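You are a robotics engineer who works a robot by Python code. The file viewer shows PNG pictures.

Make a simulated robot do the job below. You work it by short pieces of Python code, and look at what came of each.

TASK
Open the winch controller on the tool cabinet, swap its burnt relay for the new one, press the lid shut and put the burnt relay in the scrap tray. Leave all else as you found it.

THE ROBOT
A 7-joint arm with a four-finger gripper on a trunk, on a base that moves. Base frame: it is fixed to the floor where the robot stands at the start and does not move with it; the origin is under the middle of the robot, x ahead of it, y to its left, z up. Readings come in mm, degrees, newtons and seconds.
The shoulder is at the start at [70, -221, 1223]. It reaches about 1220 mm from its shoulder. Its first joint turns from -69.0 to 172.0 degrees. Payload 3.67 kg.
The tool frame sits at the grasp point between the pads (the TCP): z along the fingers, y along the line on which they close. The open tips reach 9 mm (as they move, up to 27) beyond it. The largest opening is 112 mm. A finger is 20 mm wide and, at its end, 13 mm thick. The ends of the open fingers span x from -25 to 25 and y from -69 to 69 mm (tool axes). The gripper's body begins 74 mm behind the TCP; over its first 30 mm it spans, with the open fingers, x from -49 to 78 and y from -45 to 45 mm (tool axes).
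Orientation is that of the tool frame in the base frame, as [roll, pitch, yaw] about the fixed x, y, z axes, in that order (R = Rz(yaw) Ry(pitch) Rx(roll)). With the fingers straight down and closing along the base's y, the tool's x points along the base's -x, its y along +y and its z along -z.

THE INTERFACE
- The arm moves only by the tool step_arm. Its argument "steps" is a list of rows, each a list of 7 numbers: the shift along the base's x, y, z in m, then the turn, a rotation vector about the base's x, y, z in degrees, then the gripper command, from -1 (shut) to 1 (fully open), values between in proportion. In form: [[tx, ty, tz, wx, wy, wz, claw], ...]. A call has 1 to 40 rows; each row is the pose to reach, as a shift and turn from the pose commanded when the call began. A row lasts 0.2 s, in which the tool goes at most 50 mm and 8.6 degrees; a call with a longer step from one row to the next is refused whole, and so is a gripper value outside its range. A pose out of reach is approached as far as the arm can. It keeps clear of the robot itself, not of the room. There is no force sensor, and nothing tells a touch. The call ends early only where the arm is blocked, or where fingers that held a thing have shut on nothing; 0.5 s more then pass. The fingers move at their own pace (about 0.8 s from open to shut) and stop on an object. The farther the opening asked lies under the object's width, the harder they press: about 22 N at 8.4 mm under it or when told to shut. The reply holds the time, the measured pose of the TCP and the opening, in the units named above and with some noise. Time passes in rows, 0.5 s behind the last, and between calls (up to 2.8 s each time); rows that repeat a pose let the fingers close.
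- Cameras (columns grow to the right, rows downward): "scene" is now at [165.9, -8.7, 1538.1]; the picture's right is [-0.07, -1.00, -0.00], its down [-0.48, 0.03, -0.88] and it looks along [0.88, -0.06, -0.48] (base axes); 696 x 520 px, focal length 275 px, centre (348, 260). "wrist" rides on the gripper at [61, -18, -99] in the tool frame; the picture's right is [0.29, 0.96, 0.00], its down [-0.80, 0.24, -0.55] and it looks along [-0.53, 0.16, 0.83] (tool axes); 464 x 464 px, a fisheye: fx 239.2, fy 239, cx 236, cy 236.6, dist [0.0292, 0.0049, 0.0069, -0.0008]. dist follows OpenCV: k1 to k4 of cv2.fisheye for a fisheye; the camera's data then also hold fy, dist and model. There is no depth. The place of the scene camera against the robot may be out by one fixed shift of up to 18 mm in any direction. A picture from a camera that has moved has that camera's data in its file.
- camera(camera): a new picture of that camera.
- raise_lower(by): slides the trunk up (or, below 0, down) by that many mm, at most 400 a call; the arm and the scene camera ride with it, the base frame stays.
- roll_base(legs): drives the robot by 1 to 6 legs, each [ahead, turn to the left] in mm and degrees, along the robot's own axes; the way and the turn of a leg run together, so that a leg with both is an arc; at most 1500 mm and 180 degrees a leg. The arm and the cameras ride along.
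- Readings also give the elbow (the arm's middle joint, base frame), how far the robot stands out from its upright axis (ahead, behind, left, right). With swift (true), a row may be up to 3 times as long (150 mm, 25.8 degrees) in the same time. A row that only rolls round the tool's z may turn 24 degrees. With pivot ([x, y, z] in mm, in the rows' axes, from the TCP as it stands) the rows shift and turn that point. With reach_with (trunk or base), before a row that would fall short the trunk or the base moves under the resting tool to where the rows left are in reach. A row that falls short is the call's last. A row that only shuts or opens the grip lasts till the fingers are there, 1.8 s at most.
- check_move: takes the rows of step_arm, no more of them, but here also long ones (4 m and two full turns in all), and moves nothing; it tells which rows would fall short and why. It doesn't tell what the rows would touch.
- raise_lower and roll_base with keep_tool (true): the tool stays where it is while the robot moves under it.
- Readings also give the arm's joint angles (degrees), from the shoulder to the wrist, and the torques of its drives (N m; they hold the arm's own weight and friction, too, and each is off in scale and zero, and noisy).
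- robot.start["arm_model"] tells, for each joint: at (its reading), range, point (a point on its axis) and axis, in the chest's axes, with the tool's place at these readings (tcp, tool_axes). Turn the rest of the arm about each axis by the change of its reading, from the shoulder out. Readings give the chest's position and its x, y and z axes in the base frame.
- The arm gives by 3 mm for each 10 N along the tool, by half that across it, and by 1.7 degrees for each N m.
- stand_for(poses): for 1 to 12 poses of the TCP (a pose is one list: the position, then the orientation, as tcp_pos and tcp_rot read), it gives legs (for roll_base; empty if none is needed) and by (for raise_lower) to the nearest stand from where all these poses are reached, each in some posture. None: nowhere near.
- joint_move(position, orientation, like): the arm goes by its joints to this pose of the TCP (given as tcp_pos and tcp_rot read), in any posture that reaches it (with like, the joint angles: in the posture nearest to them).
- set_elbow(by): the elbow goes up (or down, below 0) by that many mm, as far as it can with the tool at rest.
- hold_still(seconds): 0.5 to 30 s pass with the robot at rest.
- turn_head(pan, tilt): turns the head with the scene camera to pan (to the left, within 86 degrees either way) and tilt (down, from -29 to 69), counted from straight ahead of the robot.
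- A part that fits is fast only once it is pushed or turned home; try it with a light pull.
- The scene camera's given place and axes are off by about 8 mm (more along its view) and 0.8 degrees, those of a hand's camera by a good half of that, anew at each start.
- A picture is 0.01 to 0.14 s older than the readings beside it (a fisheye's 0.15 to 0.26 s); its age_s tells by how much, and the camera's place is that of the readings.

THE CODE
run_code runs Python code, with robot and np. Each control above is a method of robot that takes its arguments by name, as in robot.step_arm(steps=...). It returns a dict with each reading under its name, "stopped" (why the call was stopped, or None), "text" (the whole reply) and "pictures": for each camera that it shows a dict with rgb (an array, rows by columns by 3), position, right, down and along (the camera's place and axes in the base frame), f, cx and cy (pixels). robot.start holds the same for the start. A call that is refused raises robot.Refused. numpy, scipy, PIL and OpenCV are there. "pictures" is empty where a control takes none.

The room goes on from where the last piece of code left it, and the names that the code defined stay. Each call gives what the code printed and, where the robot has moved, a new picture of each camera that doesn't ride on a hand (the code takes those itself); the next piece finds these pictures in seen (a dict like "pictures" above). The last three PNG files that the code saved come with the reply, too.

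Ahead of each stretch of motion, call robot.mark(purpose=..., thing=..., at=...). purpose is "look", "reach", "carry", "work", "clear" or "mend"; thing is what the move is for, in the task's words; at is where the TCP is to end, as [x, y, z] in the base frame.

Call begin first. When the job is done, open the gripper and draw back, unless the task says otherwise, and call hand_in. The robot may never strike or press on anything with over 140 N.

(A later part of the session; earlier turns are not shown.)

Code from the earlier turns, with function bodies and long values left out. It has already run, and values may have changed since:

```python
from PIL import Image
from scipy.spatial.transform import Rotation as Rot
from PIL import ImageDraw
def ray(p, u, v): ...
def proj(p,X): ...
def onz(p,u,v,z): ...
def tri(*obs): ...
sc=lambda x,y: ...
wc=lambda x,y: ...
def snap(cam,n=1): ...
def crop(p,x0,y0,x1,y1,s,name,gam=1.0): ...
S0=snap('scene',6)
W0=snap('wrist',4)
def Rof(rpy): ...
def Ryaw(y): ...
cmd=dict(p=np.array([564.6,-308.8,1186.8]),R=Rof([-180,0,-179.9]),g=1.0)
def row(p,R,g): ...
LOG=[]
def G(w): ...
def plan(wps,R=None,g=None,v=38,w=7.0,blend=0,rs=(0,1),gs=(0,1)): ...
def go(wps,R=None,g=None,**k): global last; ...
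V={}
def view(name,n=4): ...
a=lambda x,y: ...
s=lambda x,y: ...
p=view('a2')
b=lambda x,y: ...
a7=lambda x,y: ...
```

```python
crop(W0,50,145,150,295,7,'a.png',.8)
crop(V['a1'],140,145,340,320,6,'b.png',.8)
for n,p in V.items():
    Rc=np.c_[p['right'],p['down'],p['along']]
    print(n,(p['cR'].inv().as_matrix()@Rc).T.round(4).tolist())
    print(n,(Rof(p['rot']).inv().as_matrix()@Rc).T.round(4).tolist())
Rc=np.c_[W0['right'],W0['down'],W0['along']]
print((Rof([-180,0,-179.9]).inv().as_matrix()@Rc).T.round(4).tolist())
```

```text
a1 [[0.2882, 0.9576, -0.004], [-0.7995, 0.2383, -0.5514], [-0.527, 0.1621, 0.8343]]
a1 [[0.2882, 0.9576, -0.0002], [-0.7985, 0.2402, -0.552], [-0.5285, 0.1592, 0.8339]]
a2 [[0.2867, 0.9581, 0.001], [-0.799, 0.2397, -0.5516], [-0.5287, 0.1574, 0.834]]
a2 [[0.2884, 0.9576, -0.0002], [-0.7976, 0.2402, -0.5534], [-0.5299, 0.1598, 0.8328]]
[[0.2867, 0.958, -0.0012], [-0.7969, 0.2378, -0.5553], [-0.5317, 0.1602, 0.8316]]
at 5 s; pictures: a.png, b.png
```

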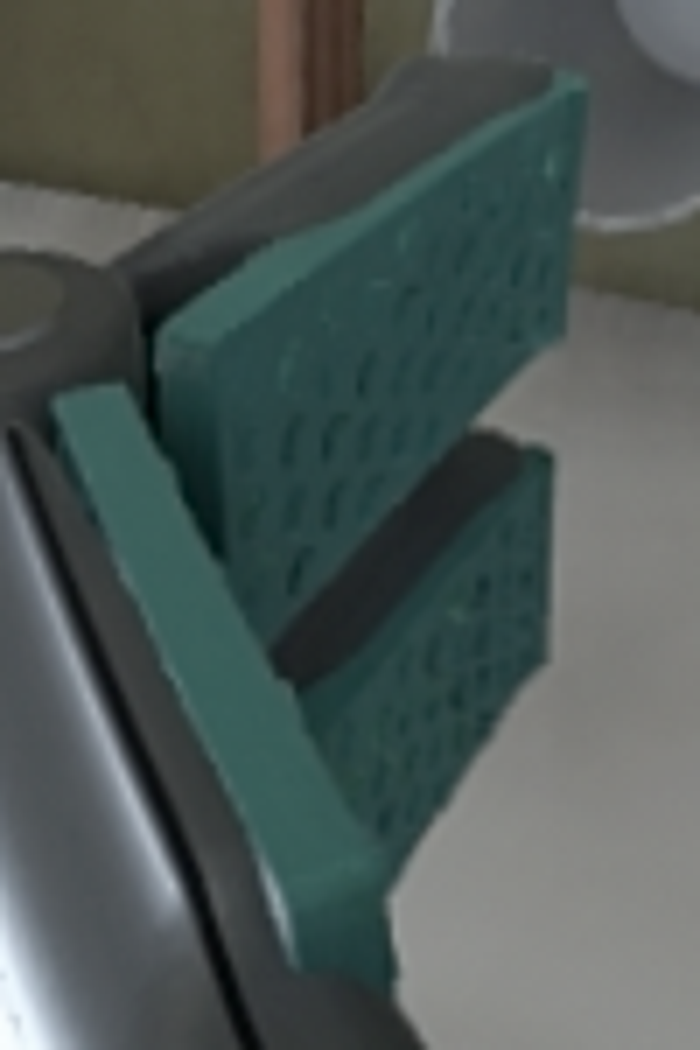

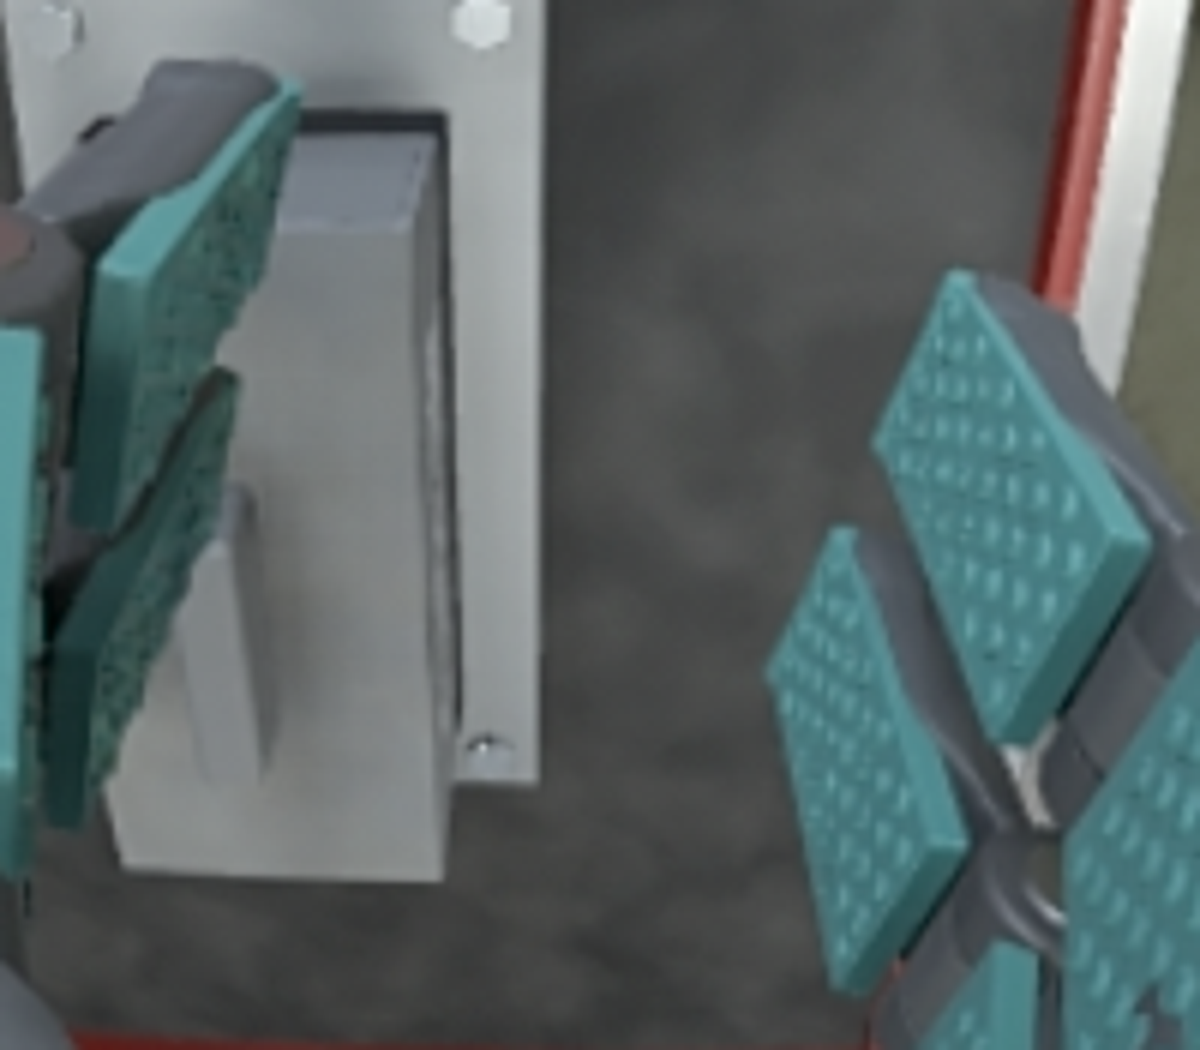

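```python
from scipy.optimize import least_squares
RC0=Rot.from_matrix(np.array([[0.2883,0.9576,-0.0003],[-0.7978,0.2400,-0.5532],[-0.5297,0.1597,0.833]]).T); TC0=np.array([61.,-18,-99])
def mkcam(pos,Rm,base=None):
    p=dict(base if base is not None else W0); M=Rm.as_matrix(); p.update(position=np.array(pos,float),right=M[:,0],down=M[:,1],along=M[:,2]); return p
F=[] # (k opening, side, xi, tip/base, u,v)
def add(k,side,tb,pts,o,s):
    for i,q in enumerate(pts):
        if q: F.append((k,side,i,tb,o[0]+q[0]/s,o[1]+q[1]/s))
add(0,1,0,[(529,129),(446,272),(403,340),(332,456)],(240,190),5)
add(0,1,1,[(735,410),(602,566),(545,638),(436,752)],(240,190),5)
add(0,-1,0,[(587,78),(566,338),(553,453),(549,660)],(50,145),7)
add(0,-1,1,[(213,345)],(50,145),7)
add(1,1,0,[(950,270),(872,445),(834,528),(765,678)],(140,145),6)
add(1,1,1,[(1114,540),(993,743),(927,845),(836,992)],(140,145),6)
add(1,-1,0,[(301,88),None,(241,377)],(140,145),6)
add(1,-1,1,[(143,275),(112,530),(97,645),(82,828)],(140,145),6)
add(2,1,0,[(898,323),(811,526),(770,624),(694,795)],(160,140),7)
add(2,1,1,[(1063,628),(935,872),(866,990),(760,1165)],(160,140),7)
add(2,-1,0,[(294,148),None,(212,484)],(160,140),7)
add(2,-1,1,[(148,375),(100,668),(60,798),(38,1012)],(160,140),7)
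WW=[112.1,61.0,48.7]
def fres(x):
    cam=mkcam(TC0+x[:3],Rot.from_rotvec(x[3:6],degrees=True)*RC0)
    res=[]
    for k,side,i,tb,u,v in F:
        xo,xi=(x[6],x[7]) if tb==0 else (x[14],x[15])
        X=[[xo,xi,-xi,-xo][i],side*(WW[k]/2+x[12+tb]),x[8+k]-tb*x[11]]
        res+=list((proj(cam,X)[0]-[u,v])/.5)
    return np.r_[res,x[:3]/3,x[3:6]/.3,(x[6]-25)/1,(x[8]-9)/1,x[12]/.7,x[13]/1]
x0=np.r_[np.zeros(6),25,5,9,22,24,38,0,0,25,5]
so=least_squares(fres,x0); XF=so.x
print(so.x,'\n',np.sqrt(np.diag(np.linalg.inv(so.jac.T@so.jac))),np.std(so.fun[:-10])*.5)
```

```text
[ 2.63  1.02 -0.24  0.24  0.02  0.09 25.14  5.2   9.03 25.3  26.59 44.95
  0.68  2.55 24.68  5.31] 
 [0.33 0.26 1.06 0.1  0.17 0.08 0.14 0.11 0.95 0.98 0.98 0.32 0.18 0.14
 0.14 0.09] 0.4205865441889671
at 5 s; pictures: none, as the robot has not moved
```

```python
TCR=np.array([61.3,-18.3,-98.8]); CAL=XF[:6].copy()
def toolpose(p):
    Rt=Rot.from_matrix(np.c_[p['right'],p['down'],p['along']])*RC0.inv()
    return p['position']-Rt.apply(TCR),Rt
def cc(p,cal=None):
    cal=CAL if cal is None else cal
    t,Rt=toolpose(p); return mkcam(t+Rt.apply(TC0+cal[:3]),Rt*Rot.from_rotvec(cal[3:6],degrees=True)*RC0,p)
V['w0']=W0
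def Rz(a): return Rot.from_euler('z',a,degrees=True)
OB=[('a1','p',(-1,-1),130+707/7,125+89/7),('a1','p',(1,-1),130+68/7,125+107/7),('a1','p',(-1,1),130+699/7,125+1053/7),
('a1','l',(-1,-1),130+551/7,125+405/7),('a1','l',(-1,1),130+587/7,125+1168/7),('a1','l',(1,1),130+213/7,125+1152/7),
('a2','p',(-1,-1),160+998/7,40+331/7),('a2','p',(1,-1),160+218/7,40+95/7),('a2','p',(-1,1),160+547/7,140+815/7),
('a2','l',(-1,-1),160+882/7,40+531/7),('a2','l',(1,-1),160+206/7,40+333/7),('a2','l',(-1,1),160+484/7,140+904/7),
('a2','f',(-1,-1),160+464/7,140+216/7),('a2','f',(1,-1),160+345/7,140+188/7),('a2','f',(-1,1),160+337/7,140+662/7),('a2','f',(1,1),160+238/7,140+640/7),
('a1','f',(-1,-1),130+342/7,125+772/7),('a1','f',(-1,1),130+378/7,125+1054/7),('a1','f',(1,1),130+316/7,125+1054/7),
('w0','p',(-1,1),240+961/5,190+544/5),('w0','l',(-1,1),240+961/5,190+668/5)]
def bres(x):
    res=[]
    for vn,k,sg,u,v in OB:
        hx,hy,z={'p':x[3:6],'l':x[6:9],'f':x[9:12]}[k]
        X=Rz(x[2]).apply([sg[0]*hx,sg[1]*hy,z])+[x[0],x[1],0]
        res+=list((proj(cc(V[vn],CAL+np.r_[0,0,0,x[12:15]]),X)[0]-[u,v])/.4)
    return np.r_[res,x[12:15]/.15]
so=least_squares(bres,[815,188,2.3,60,115,962,38,80,1032,6,28,1054,0,0,0]);print(so.x,'\n',np.sqrt(np.diag(np.linalg.inv(so.jac.T@so.jac))));print(so.fun[:-3].reshape(-1,2).T*.4)
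BOX=so.x.copy()
for n in V: t,Rt=toolpose(V[n]); print(n,t,Rt.as_euler('xyz',degrees=True))
```

```text
[ 814.69  186.53    2.21   60.38  116.29  961.19   39.18   81.73 1032.75
    6.38   29.8  1055.53   -0.     -0.24    0.09] 
 [0.26 0.39 0.11 0.29 0.42 1.11 0.21 0.31 0.81 0.14 0.19 0.67 0.06 0.1
 0.08]
[[ 0.06 -0.18 -0.58  0.11 -0.42 -0.08 -0.26 -0.07  0.37 -0.21 -0.08  0.13
   0.29  0.86  0.15  0.05 -0.66 -0.05 -1.26  0.22  1.31]
 [-0.39 -0.37  0.6  -0.91  0.24  0.1   0.24  0.49 -0.1   0.25  0.49 -0.31
   0.35 -0.07  0.2  -0.21 -0.3   0.1  -0.33 -0.22  0.23]]
a1 [ 753.11   79.71 1168.06] [ 179.83   -0.18 -103.01]
a2 [ 800.63  163.51 1129.28] [-179.9    -0.08  -87.79]
w0 [ 565.01 -308.83 1184.86] [ 179.91    0.12 -179.99]
at 5 s; pictures: none, as the robot has not moved
```

```python
CAL[3:6]+=BOX[12:15]*.5
robot.mark(purpose='reach',thing='lid of the winch controller',at=[814,186,1064])
r=go([[814.1,186.2,1095],[814.1,186.2,1064.5]],Ryaw(-87.75),G(36),blend=20,v=25)
p=view('a3'); crop(p,0,0,464,464,2.5,'a.png',.8); t,Rt=toolpose(p); print(t,Rt.as_euler('xyz',degrees=True))
```

```text
rows 5 stopped None t 6.3 cmd [ 814.1  186.2 1064.5] [180.     0.   -87.75] tcp [814.5, 187.0, 1063.0] [179.9, -0.1, -87.6] w 37.2 
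  q [126.2, -10.6, 36.1, 72.3, -26.8, -59.8, -47.4] tq [50.75, 13.94, 8.9, -11.56, -0.13, 0.21, -0.11] chest [0.9, -0.6, 1221.7]
a3 cam in tool [ 62.14 -16.85 -99.02] in cmd [ 61.14 -17.61 -97.6 ]
[ 813.36  186.07 1063.15] [179.95  -0.16 -87.78]
at 6 s; pictures: scene, a.png
```

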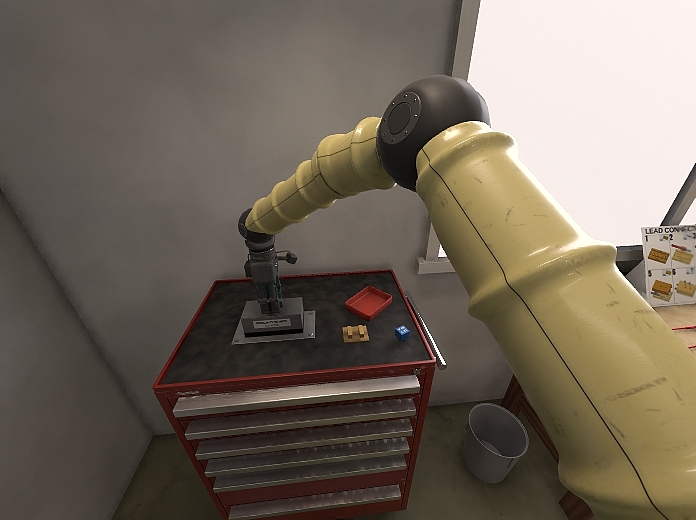

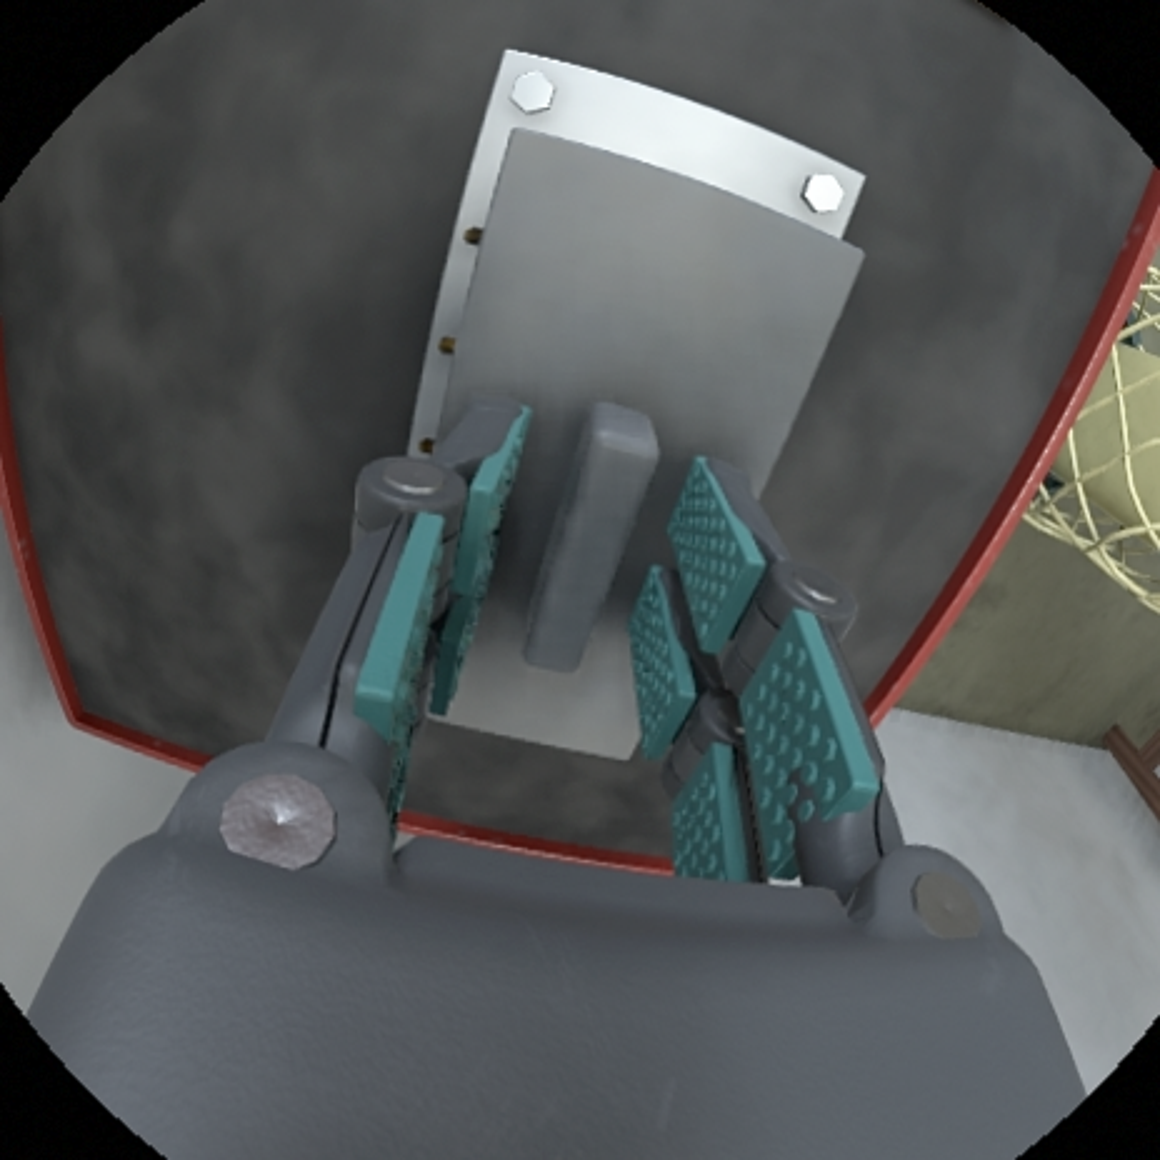

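```python
def tcam(p=None): return mkcam(TC0+CAL[:3],Rot.from_rotvec(CAL[3:6],degrees=True)*RC0,p)
O3=[('p',(-1,-1),866,177),('p',(1,-1),505,49),('l',(-1,-1),865,252),('l',(1,-1),513,127),('l',(-1,1),631,760),
('f',(-1,-1),654,455),('f',(1,-1),590,437),('f',(-1,1),577,673),('f',(1,1),523,661)]
def r3(x):
    res=[]
    for k,sg,u,v in O3:
        hx,hy,z={'p':BOX[3:6],'l':BOX[6:9],'f':BOX[9:12]}[k]
        X=Ryaw(-90).inv().apply(Rz(x[3]).apply([sg[0]*hx,sg[1]*hy,z])-x[:3])
        res+=list(proj(tcam(),X)[0]-[u/2.5,v/2.5])
    return res
so=least_squares(r3,[0,0,1063,0]);print(so.x,so.fun)
```

```text
[   0.1    -0.54 1064.88    0.11] [-0.2  -0.28 -0.27  0.68 -0.64  0.83 -0.9   1.24 -1.04  0.56  1.6  -1.83
  1.72 -2.04 -1.22  1.15 -0.13  1.26]
at 6 s; pictures: none, as the robot has not moved
```

```python
def boxpt(a,b,z): return Rz(BOX[2]).apply([a,b,z])+[BOX[0],BOX[1],0]
for z in (961,970,974,978,982): print(z,(proj(cc(V['a1']),boxpt(-BOX[6],-BOX[7],z))[0]-[130,125])*7)
def grip(g,n=1):
    global last
    r=robot.step_arm(steps=[[0,0,0,0,0,0,g]]*n); cmd['g']=g; last=r
    LOG.append((cmd['p'].copy(),cmd['R'],g,{k:v for k,v in r.items() if k!='pictures'}))
    print('grip',r['stopped'],'t',r['t'],r['tcp_pos'],r['tcp_rot'],'w',r['width'],'tq',r['joint torques']); return r
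grip(-1)
LIDP=cmd['p'].copy(); LIDR=cmd['R']
p=view('a4'); crop(p,0,0,464,464,2,'a.png',.8)
if 9<last['width']<18:
    robot.mark(purpose='work',thing='lid of the winch controller',at=[814,186,1140])
    go([LIDP+[0,0,76]],v=16)
    p=view('a5'); crop(p,0,0,464,464,2,'b.png',.8)
    S1=snap('scene',4); crop(S1,225,255,325,355,10,'c.png',.8)
```

```text
961 [590.06 269.03]
970 [585.98 282.52]
974 [584.09 288.76]
978 [582.17 295.15]
982 [580.19 301.71]
grip None t 6.8 [814.4, 186.7, 1063.0] [179.9, -0.1, -87.7] w 14.5 tq [49.85, 13.53, 9.01, -12.34, -0.06, 0.18, -0.17]
a4 cam in tool [ 62.01 -17.06 -99.02] in cmd [ 61.34 -17.61 -97.6 ]
rows 7 stopped stopped in row 6: the held thing left the tool; the commanded pose is now the measured one t 8.2 cmd [ 814.1  186.2 1140.5] [180.     0.   -87.75] tcp [814.7, 187.5, 1131.3] [-180.0, 0.0, -87.6] w 0.3 
  q [129.8, -9.8, 37.7, 70.5, -25.2, -65.0, -48.6] tq [48.22, 14.18, 8.49, -12.58, -0.08, 0.12, -0.1] chest [0.3, -1.0, 1221.7]
a5 cam in tool [ 62.61 -17.99 -99.4 ] in cmd [ 61.29 -18.81 -90.2 ]
at 8 s; pictures: scene, a.png, b.png, c.png
```

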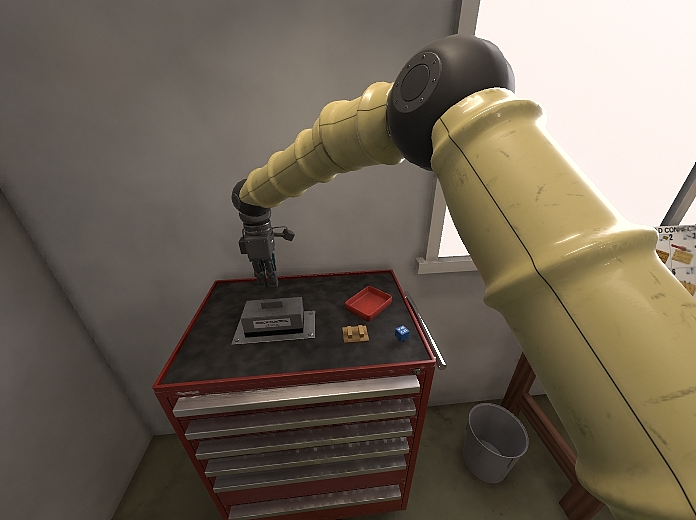

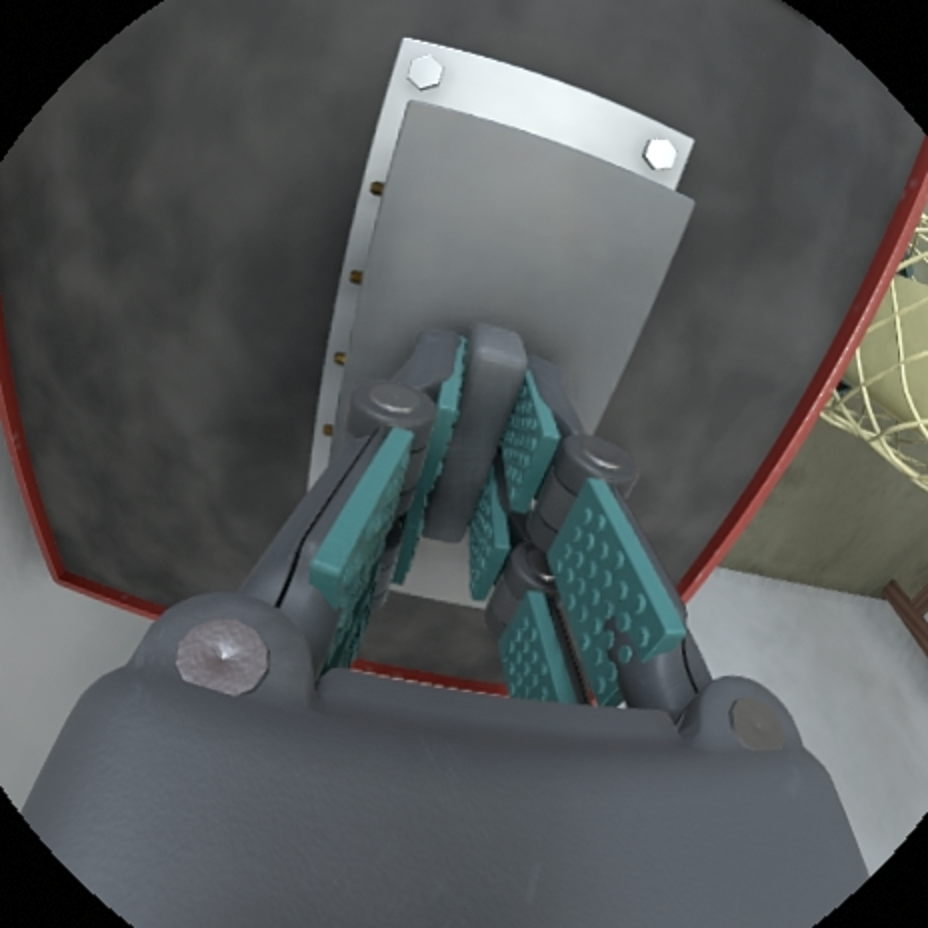

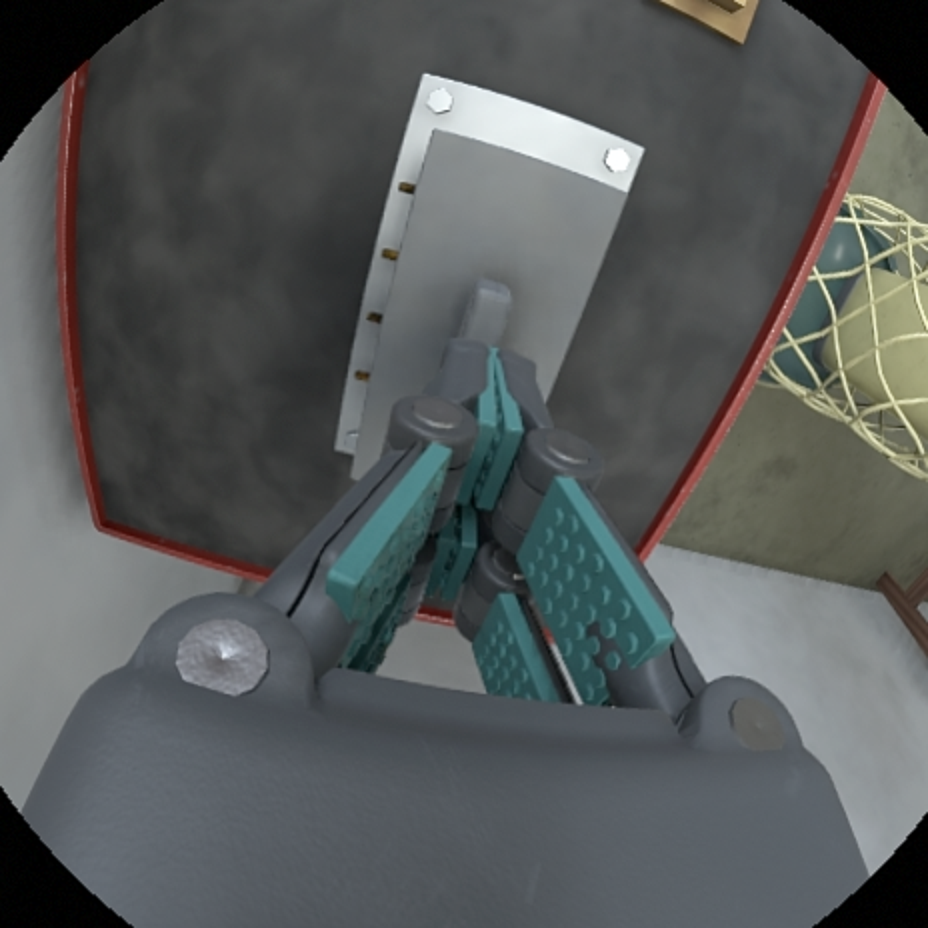

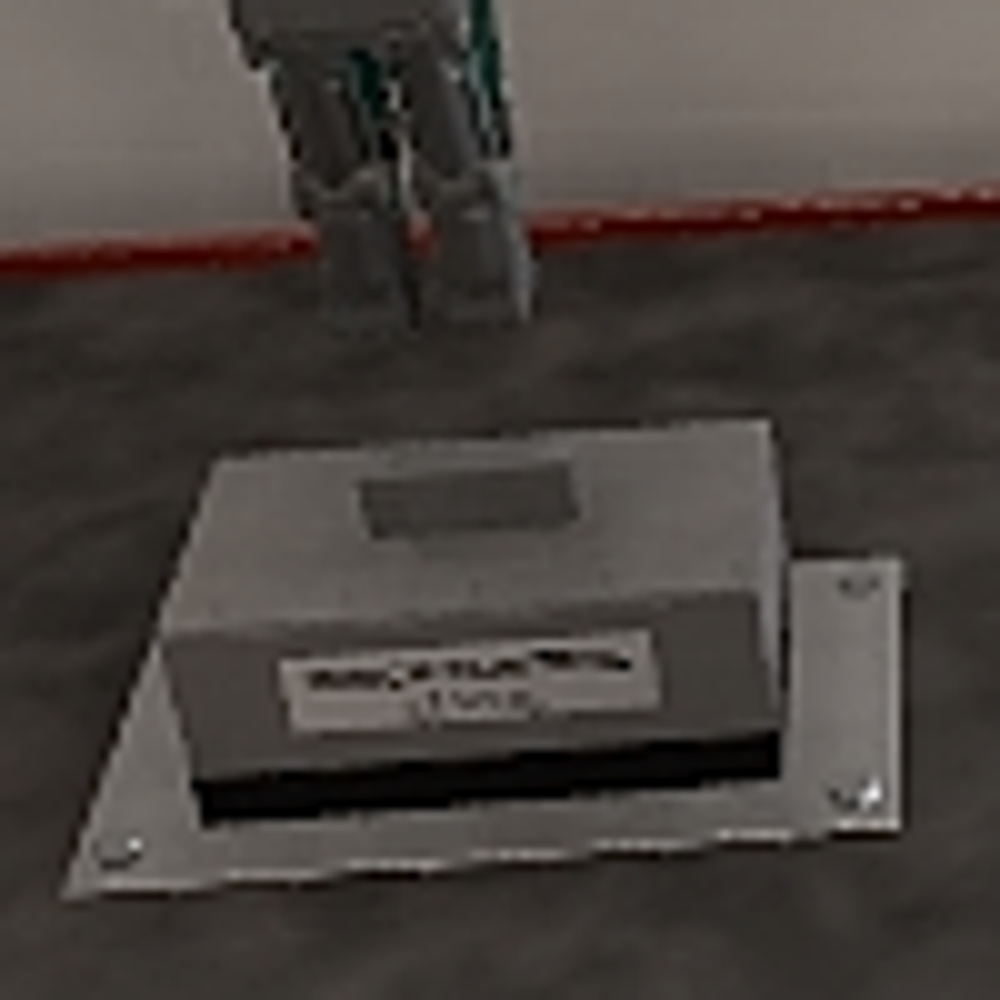

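```python
print(last['text'])
t,Rt=toolpose(V['a5']); print(t,Rt.as_euler('xyz',degrees=True))
cmd['p']=(t+np.array(last['tcp_pos']))/2; cmd['R']=Rt
S1=snap('scene',8)
print(S0['position'],S1['position'],S0['along'].tolist(),S1['along'].tolist())
i0=crop(S0,225,290,325,350,10,'t.png',.7); i1=crop(S1,225,290,325,350,10,'t.png',.7)
def hcat(ims,name,vert=False):
    a=np.concatenate([np.array(i) for i in ims],0 if vert else 1); Image.fromarray(a).save(name)
import os; os.remove('t.png')
hcat([i0,i1],'a.png',True)
crop(V['a5'],160,25,330,245,6,'b.png',.9)
crop(V['a4'],180,150,310,320,7,'c.png',.8)
```

```text
t: 8.2
tcp_pos: [814.7, 187.5, 1131.3]
tcp_rot: [-180.0, 0.0, -87.6]
width: 0.3
joint angles: [129.8, -9.8, 37.7, 70.5, -25.2, -65.0, -48.6]
joint torques: [48.22, 14.18, 8.49, -12.58, -0.08, 0.12, -0.1]
elbow: [480.5, -109.3, 1525.0]
joints allow a turn about the tool's z of: [60.0, -140.0]
trunk travel left (down, up): [-671.0, 169.0]
robot x, y, heading: [-3.3, -2.2, 0.0]
stands out: [880.0, 280.0, 300.0, 300.0]
chest position: [0.3, -1.0, 1221.7]
chest axes: [[1.0, 0.0, 0.0001], [0.0, 1.0, 0.0003], [-0.0001, -0.0003, 1.0]]
head pan, tilt: [-4.0, 28.5]
stopped in row 6: the held thing left the tool; the commanded pose is now the measured one
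[ 814.62  185.94 1131.72] [-179.94   -0.15  -87.65]
[ 165.9   -8.7 1538.1] [ 165.6   -8.5 1538.2] [0.8768000000000001, -0.0615, -0.47690000000000005] [0.8769, -0.0615, -0.47670000000000007]
at 8 s; pictures: a.png, b.png, c.png
```

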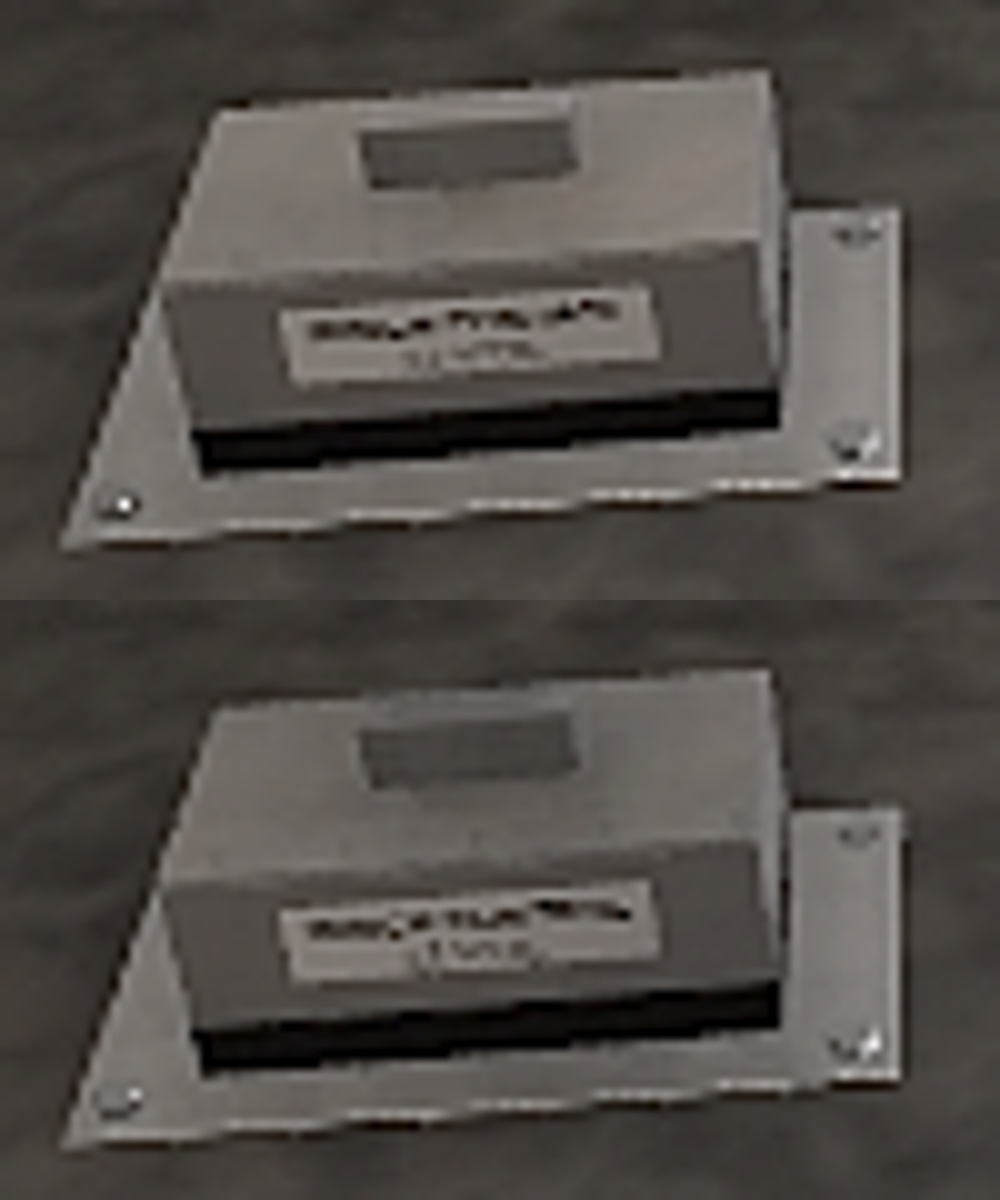

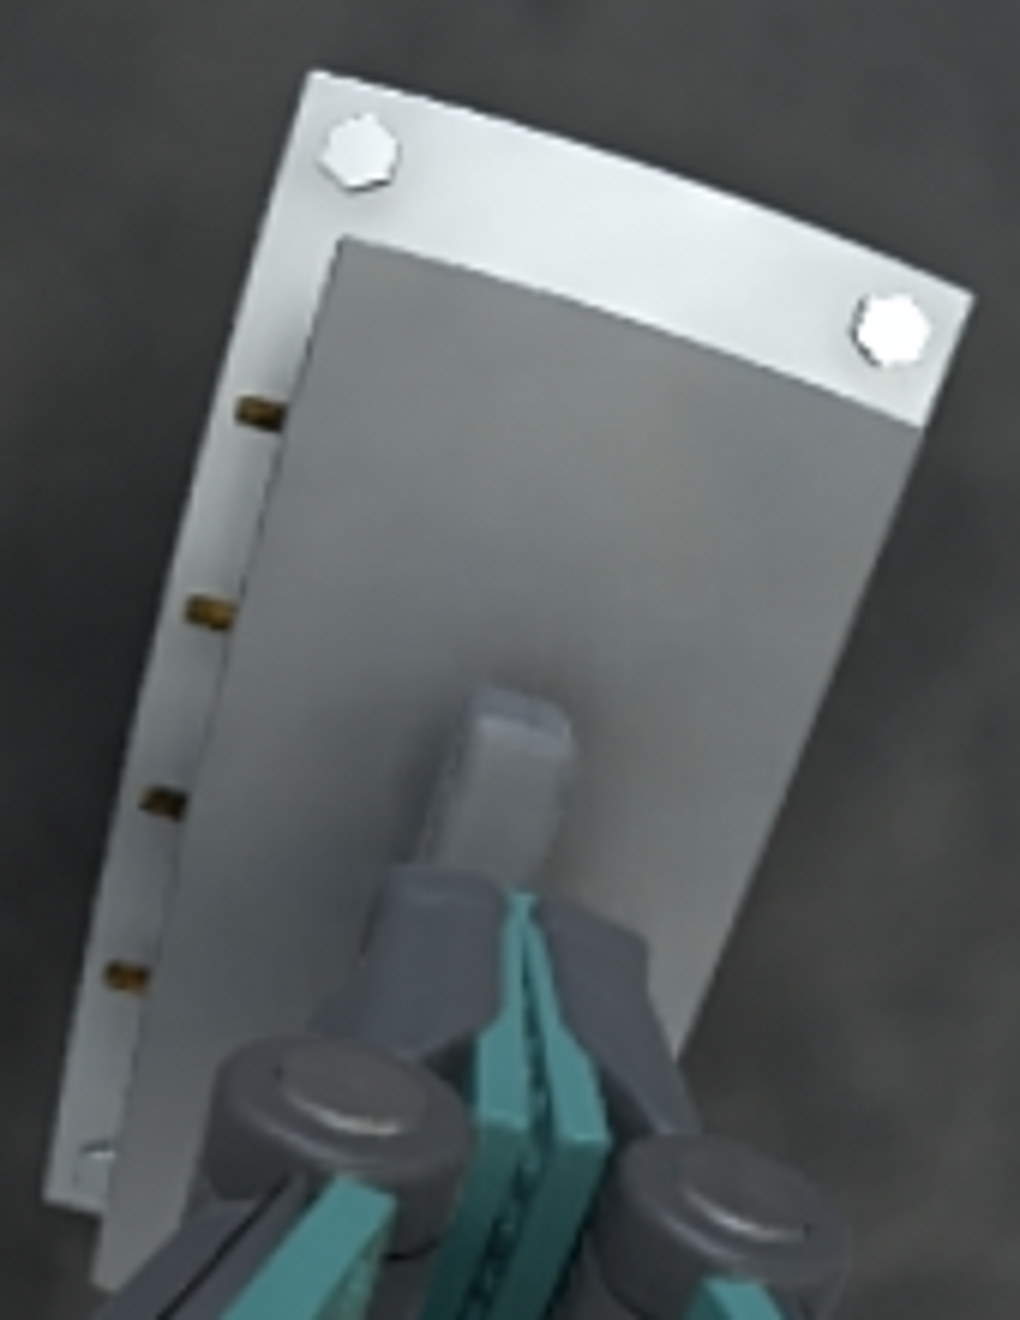

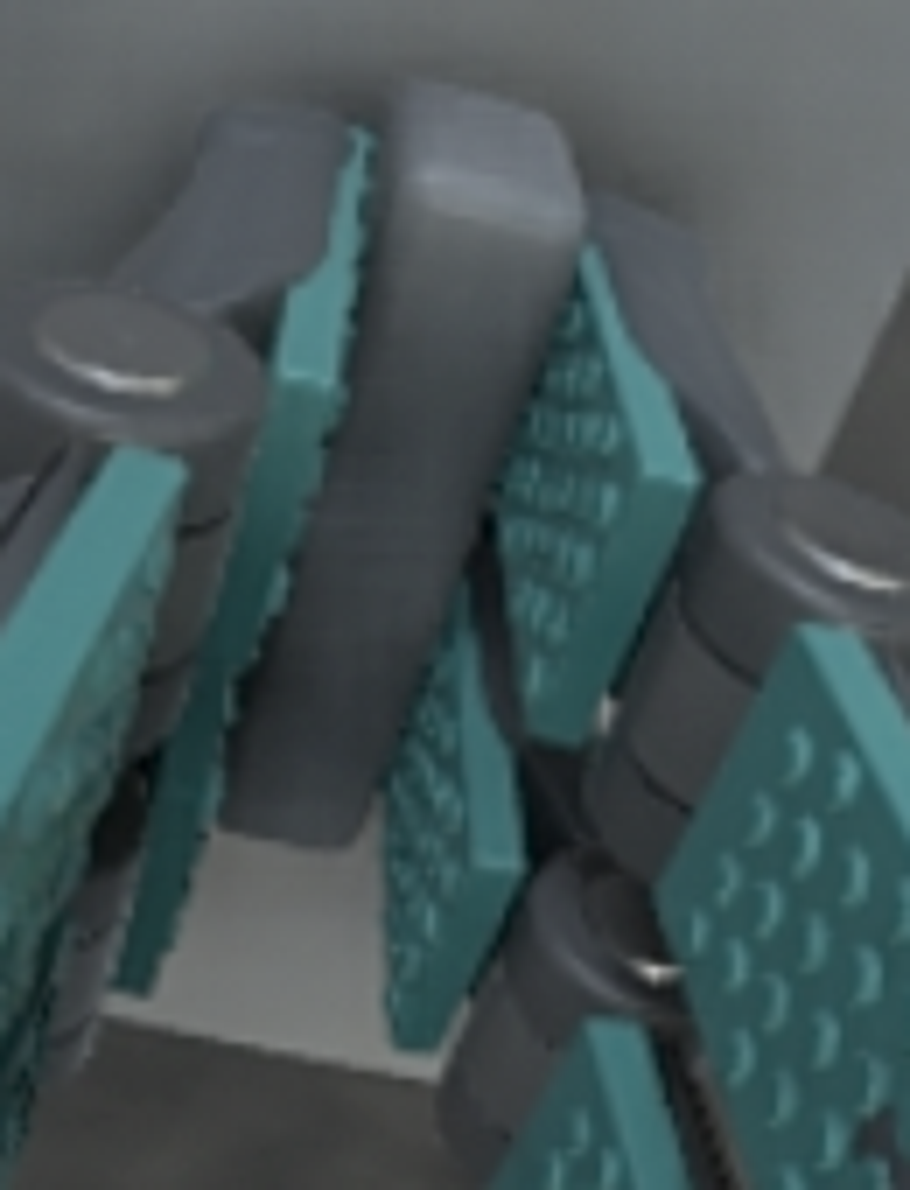

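```python
from scipy.ndimage import map_coordinates, gaussian_filter
def edgepts(p,cam,A,B,t0=.05,t1=.95,n=25,rng=2.5,thr=4,sign=0,img=None):
    im=p['rgb'].astype(float).mean(2) if img is None else img
    ts=np.linspace(t0,t1,n); A=np.array(A,float);B=np.array(B,float)
    P=proj(cam,A+np.outer(ts,B-A)); Q=proj(cam,A+np.outer(ts+.01,B-A)); T=Q-P; T/=np.linalg.norm(T,axis=1)[:,None]; N=np.c_[-T[:,1],T[:,0]]
    s=np.arange(-rng-1,rng+1.01,.1); out=[]
    for q,tt,nn in zip(P,T,N):
        pr=np.mean([map_coordinates(im,[q[1]+s*nn[1]+k*tt[1]-.5,q[0]+s*nn[0]+k*tt[0]-.5],order=1) for k in(-1,0,1)],0)
        g=np.gradient(gaussian_filter(pr,6),.1); g=np.abs(g) if sign==0 else sign*g
        g[:10]=0;g[-10:]=0; i=g.argmax()
        if g[i]>thr and 10<i<len(s)-11: out.append(q+s[i]*nn)
    return np.array(out).reshape(-1,2)
def camdirs(p,pts):
    c=mkcam([0,0,0],Rot.identity(),p); return np.array([ray(c,*q)[1] for q in pts]).reshape(-1,3)
def lineres(cam,A,B,D):
    n=np.cross(np.array(A)-cam['position'],np.array(B)-cam['position']); n/=np.linalg.norm(n)
    return D@np.array([n@cam['right'],n@cam['down'],n@cam['along']])*cam['f']
def overlay(p,cam,segs,box,s,name,gam=.8,pts=None):
    im=crop(p,*box,s,name,gam); d=ImageDraw.Draw(im)
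    for A,B in segs:
        P=(proj(cam,np.array(A,float)+np.outer(np.linspace(0,1,12),np.array(B,float)-A))-box[:2])*s
        d.line([tuple(x) for x in P],fill=(255,255,0),width=1)
    if pts is not None:
        for q in (np.array(pts)-box[:2])*s: d.ellipse([q[0]-1.5,q[1]-1.5,q[0]+1.5,q[1]+1.5],fill=(255,0,0))
    im.save(name); return im
SG=dict(R=((-1,-1),(1,-1)),F=((-1,-1),(-1,1)),B=((1,-1),(1,1)),L=((-1,1),(1,1)))
def seg(x,k,e,dz=0):
    hx,hy,z={'p':x[3:6],'l':x[6:9],'f':x[9:12]}[k]
    return [Rz(x[2]).apply([sg[0]*hx,sg[1]*hy,z+dz])+[x[0],x[1],0] for sg in SG[e]]
ED={'a1':[('p','R',.05,.95),('p','F',.03,.97),('p','B',.02,.15),('p','L',.02,.15),('l','L',.05,.95),('l','R',.05,.35)],
'a2':[('p','R',.05,.95),('p','F',.03,.97),('p','B',.02,.45),('l','L',.05,.9),('l','F',.05,.85),('l','B',.02,.1)],
'a4':[('p','R',.05,.95),('p','F',.02,.09),('p','B',.02,.8),('l','R',.15,.95),('l','F',.05,.35),('l','B',.02,.13),('l','L',.2,.5)],
'a5':[('p','R',.05,.95),('p','F',.02,.1),('p','B',.02,.97),('l','R',.05,.95),('l','F',.1,.55),('l','B',.02,.13),('l','B',.9,.98),('p','L',.92,.99)]}
ED['a3']=[('p','R',.05,.95),('p','F',.02,.09),('p','B',.02,.5),('l','R',.15,.95),('l','F',.05,.3),('l','B',.02,.13),('l','L',.05,.9)]
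EM=[]
for vn,L in ED.items():
    for k,e,t0,t1 in L:
        q=edgepts(V[vn],cc(V[vn]),*seg(BOX,k,e),t0,t1,n=max(5,int(30*(t1-t0))),rng=4); EM.append((vn,k,e,camdirs(V[vn],q),q))
VN=list(ED)
def camx(vn,x):
    i=VN.index(vn); c=cc(V[vn],CAL+np.r_[0,0,0,x[9:12]]); d=x[13+6*i:19+6*i]
    return mkcam(c['position']+d[:3],Rot.from_rotvec(d[3:],degrees=True)*Rot.from_matrix(np.c_[c['right'],c['down'],c['along']]),c)
def eres(x):
    C={vn:camx(vn,x) for vn in VN}
    r=[lineres(C[vn],*seg(x,k,e,x[12] if (vn=='a5' and k=='l') else 0),D)/.3 for vn,k,e,D,q in EM]
    return np.r_[np.concatenate(r),x[9:12]/.15,(x[13:].reshape(-1,6)/[.6,.6,.6,.06,.06,.06]).ravel()]
so=least_squares(eres,np.r_[BOX[:9],np.zeros(4+6*len(VN))],loss='soft_l1')
print(so.x[:13],'\n',np.sqrt(np.diag(np.linalg.inv(so.jac.T@so.jac)))[:13],'\n',so.x[13:].reshape(-1,6),np.median(np.abs(so.fun))*.3)
XE=so.x.copy()
```

```text
[ 814.14  183.56    2.09   59.63  114.21  964.22   38.46   79.73 1036.76
   -0.06    0.12    0.02    0.97] 
 [0.44 0.74 0.15 0.33 0.63 1.47 0.23 0.52 1.12 0.06 0.11 0.14 0.46] 
 [[-0.01 -0.41  0.23  0.17 -0.   -0.29]
 [-0.47  0.06 -0.63 -0.01  0.05  0.02]
 [ 0.35  0.02  0.24 -0.   -0.05  0.12]
 [-0.19  1.07 -3.32 -0.09  0.04 -0.13]
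 [ 0.3  -0.29  2.57 -0.01 -0.05  0.04]] 0.07690698559629905
at 8 s; pictures: none, as the robot has not moved
```

```python
old=V['a5']; p=view('a5'); print(old['position'],p['position'],np.abs(old['rgb'].astype(float)-p['rgb']).mean(),p['age_s'])
EM=[]
for vn,L in ED.items():
    for k,e,t0,t1 in L:
        q=edgepts(V[vn],cc(V[vn]),*seg(BOX,k,e),t0,t1,n=max(5,int(30*(t1-t0))),rng=4); EM.append((vn,k,e,camdirs(V[vn],q),q))
def rob(r): return np.sign(r)*np.sqrt(2*(np.sqrt(1+r*r)-1))
def eres(x):
    C={vn:camx(vn,x) for vn in VN}
    r=[rob(lineres(C[vn],*seg(x,k,e,x[12] if (vn=='a5' and k=='l') else 0),D)/.25) for vn,k,e,D,q in EM]
    sc_=np.array([dict(a1=2,a2=2,a3=3,a4=1,a5=1)[v] for v in VN])[:,None]
    return np.r_[np.concatenate(r),x[9:12]/.15,(x[13:].reshape(-1,6)/[.5,.5,.5,.06,.06,.06]/sc_).ravel()]
so=least_squares(eres,np.r_[BOX[:9],np.zeros(4+6*len(VN))])
print(so.x[:13],'\n',np.sqrt(np.diag(np.linalg.inv(so.jac.T@so.jac)))[:13],'\n',so.x[13:].reshape(-1,6),np.median(np.abs(so.fun))*.25)
XE=so.x.copy()
c4=camx('a4',XE); c5=camx('a5',XE); c2=camx('a2',XE); c1=camx('a1',XE)
print(tri((c4,180+578/7,150+235/7),(c2,160+464/7,140+216/7),(c1,130+342/7,125+772/7),(c5,160+570/6,25+752/6)))
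print(tri((c4,180+412/7,150+180/7),(c2,160+348/7,140+188/7),(c5,160+472/6,25+722/6)))
print(tri((c4,180+358/7,150+853/7),(c2,160+337/7,140+662/7),(c1,130+378/7,125+1054/7)))
print(tri((c4,180+216/7,150+826/7),(c2,160+238/7,140+640/7),(c1,130+316/7,125+1054/7)))
for u,v in ((368,130),(580,245)): print(onz(tcam(),180+u/7,150+v/7,26.5))
for u,v in ((334,385),(640,478)): print(onz(tcam(),180+u/7,150+v/7,26.5-45))
crop(p,160,25,330,245,5,'b.png',.9)
```

```text
a5 cam in tool [ 62.61 -17.99 -99.4 ] in cmd [ 62.08 -18.23 -99.01]
[ 835.3  125.7 1230.7] [ 835.3  125.7 1230.7] 1.9177303185691637 0.16
[ 813.91  183.79    2.1    60.11  115.21  963.36   38.82   80.44 1036.21
   -0.08    0.15    0.03    1.35] 
 [0.4  0.66 0.15 0.36 0.68 1.46 0.24 0.51 1.05 0.05 0.08 0.14 0.35] 
 [[-0.49 -1.94  1.45  0.25 -0.   -0.26]
 [-0.54 -0.14  0.6  -0.05  0.05  0.07]
 [ 0.35 -0.19  0.88 -0.02 -0.05  0.12]
 [-0.12  0.77 -1.75 -0.05  0.05 -0.09]
 [ 0.2  -0.49  3.25 -0.02 -0.09  0.09]] 0.07702398534693326
(array([ 808.52,  156.35, 1055.21]), [1.1, 0.9, 0.5, 0.4])
(array([ 821.06,  155.96, 1058.67]), [0.6, 0.9, 0.5])
(array([ 806.3 ,  211.69, 1059.61]), [0.4, 0.4, 0.4])
(array([ 818.14,  213.99, 1057.96]), [0.5, 0.7, 0.3])
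[25.33 -8.02 26.5 ]
[21.05 10.9  26.5 ]
[ 24.85  -8.99 -18.5 ]
[ 24.28   8.79 -18.5 ]
at 8 s; pictures: b.png
```

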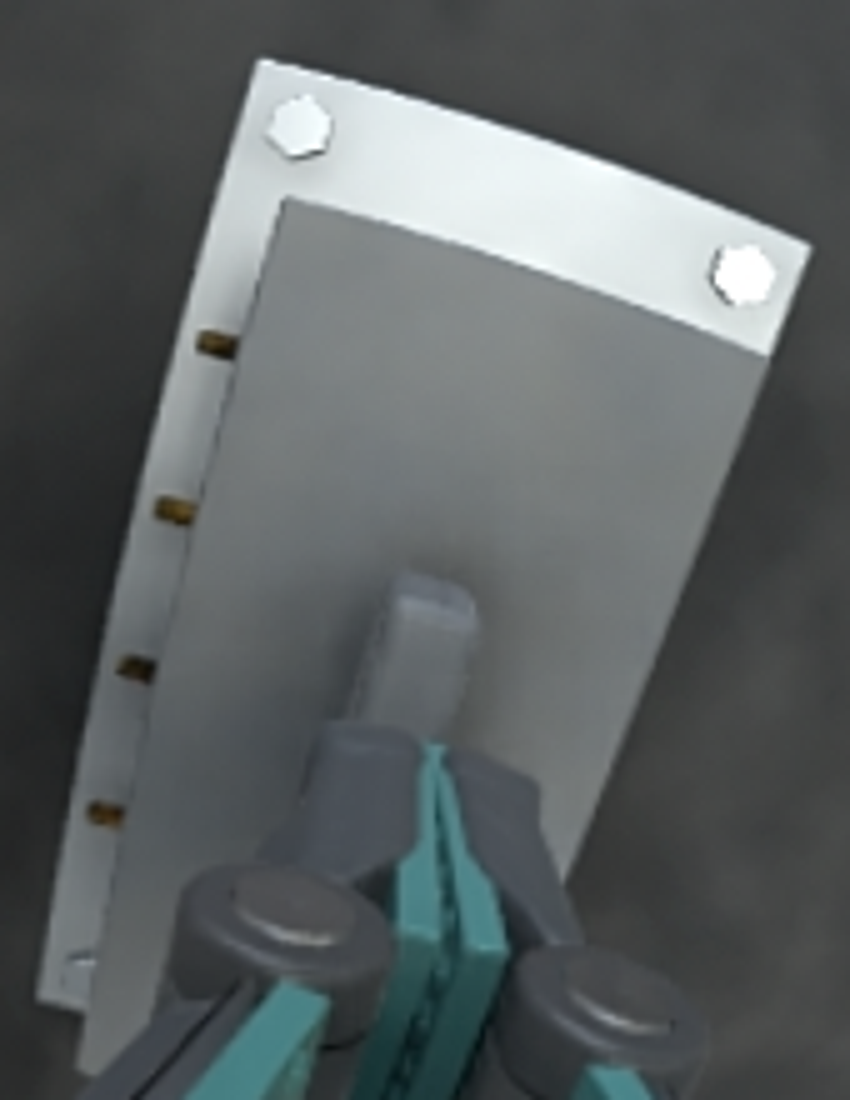

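```python
for i in range(3):
    r=robot.camera(camera='wrist'); q=r['pictures']['wrist']; print(r['taken'],r['text'],q['position'],q['age_s'],np.abs(q['rgb'].astype(float)-V['a5']['rgb']).mean())
print(seen['scene']['position'], seen['scene']['age_s'])
def platepose(p,c0=None,E=None,x=None):
    x=XE if x is None else x
    c0=cc(p) if c0 is None else c0
    M=[(k,e,camdirs(p,edgepts(p,c0,*seg(x,k,e),t0,t1,n=max(5,int(30*(t1-t0))),rng=4))) for k,e,t0,t1 in E]
    def f(d):
        c=dict(c0); c['position']=c0['position']+d
        return np.concatenate([rob(lineres(c,*seg(x,k,e),D)/.25) for k,e,D in M])
    return least_squares(f,np.zeros(3)).x
E5=[e for e in ED['a5'] if e[0]=='p']
print(platepose(old,E=E5),platepose(V['a5'],E=E5),platepose(q,E=E5))
```

```text
taken [ 835.3  125.7 1230.7] 0.16 5.14319510503369
 taken [ 835.3  125.7 1230.7] 0.16 2.9152902670432024
 taken [ 835.3  125.7 1230.7] 0.16 3.4374736796472454
[ 165.6   -8.5 1538.2] 0.015
[-0.58 -0.33 -2.45] [-0.59 -0.32 -2.41] [-0.59 -0.32 -2.39]
at 8 s; pictures: none, as the robot has not moved
```

```python
def go(wps,R=None,g=None,hold=0,**k):
    rows,p,R,g=plan(wps,R,g,**k); rows+= [rows[-1]]*hold
    return send(rows,p,R,g)
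def send(rows,p,R,g):
    global last
    r=robot.step_arm(steps=[[float(x) for x in q] for q in rows]); cmd.update(p=np.array(p,float),R=R,g=g); last=r
    if r['stopped'] and 'measured one' in r['stopped']: cmd.update(p=np.array(r['tcp_pos']),R=Rof(r['tcp_rot']))
    LOG.append((cmd['p'].copy(),R,g,{k:v for k,v in r.items() if k!='pictures'}))
    print('rows',len(rows),'stopped',r['stopped'],'t',r['t'],'cmd',cmd['p'],cmd['R'].as_euler('xyz',degrees=True),'tcp',r['tcp_pos'],r['tcp_rot'],'w',r['width'],'\n  q',r['joint angles'],'tq',r['joint torques'],'chest',r['chest position'])
    return r
def view(name,n=4):
    p=snap('wrist',n); p['tcp']=np.array(last['tcp_pos']); p['rot']=np.array(last['tcp_rot']); p['cp']=cmd['p'].copy(); p['cR']=cmd['R']; p['w']=last['width']; V[name]=p
    t,Rt=toolpose(p); print(name,'tool by cam',t,Rt.as_euler('xyz',degrees=True),'minus cmd',t-cmd['p'])
    return p
robot.mark(purpose='mend',thing='lid of the winch controller',at=[814,185,1065])
go([[814.0,185.0,1065.2]],Ryaw(-87.85),G(34),v=16,gs=(0,.01),hold=1)
p=view('a6'); crop(p,0,0,464,464,2,'a.png',.8)
```

```text
rows 8 stopped None t 10.0 cmd [ 814.   185.  1065.2] [180.     0.   -87.85] tcp [812.3, 185.4, 1064.2] [-180.0, 0.0, -87.6] w 34.0 
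  q [126.6, -10.8, 35.7, 72.4, -26.2, -59.7, -47.8] tq [49.65, 14.11, 8.8, -11.82, -0.18, 0.18, -0.18] chest [0.7, -0.7, 1221.7]
a6 tool by cam [ 813.62  185.24 1063.44] [179.87  -0.1  -87.69] minus cmd [-0.38  0.24 -1.76]
at 10 s; pictures: scene, a.png
```

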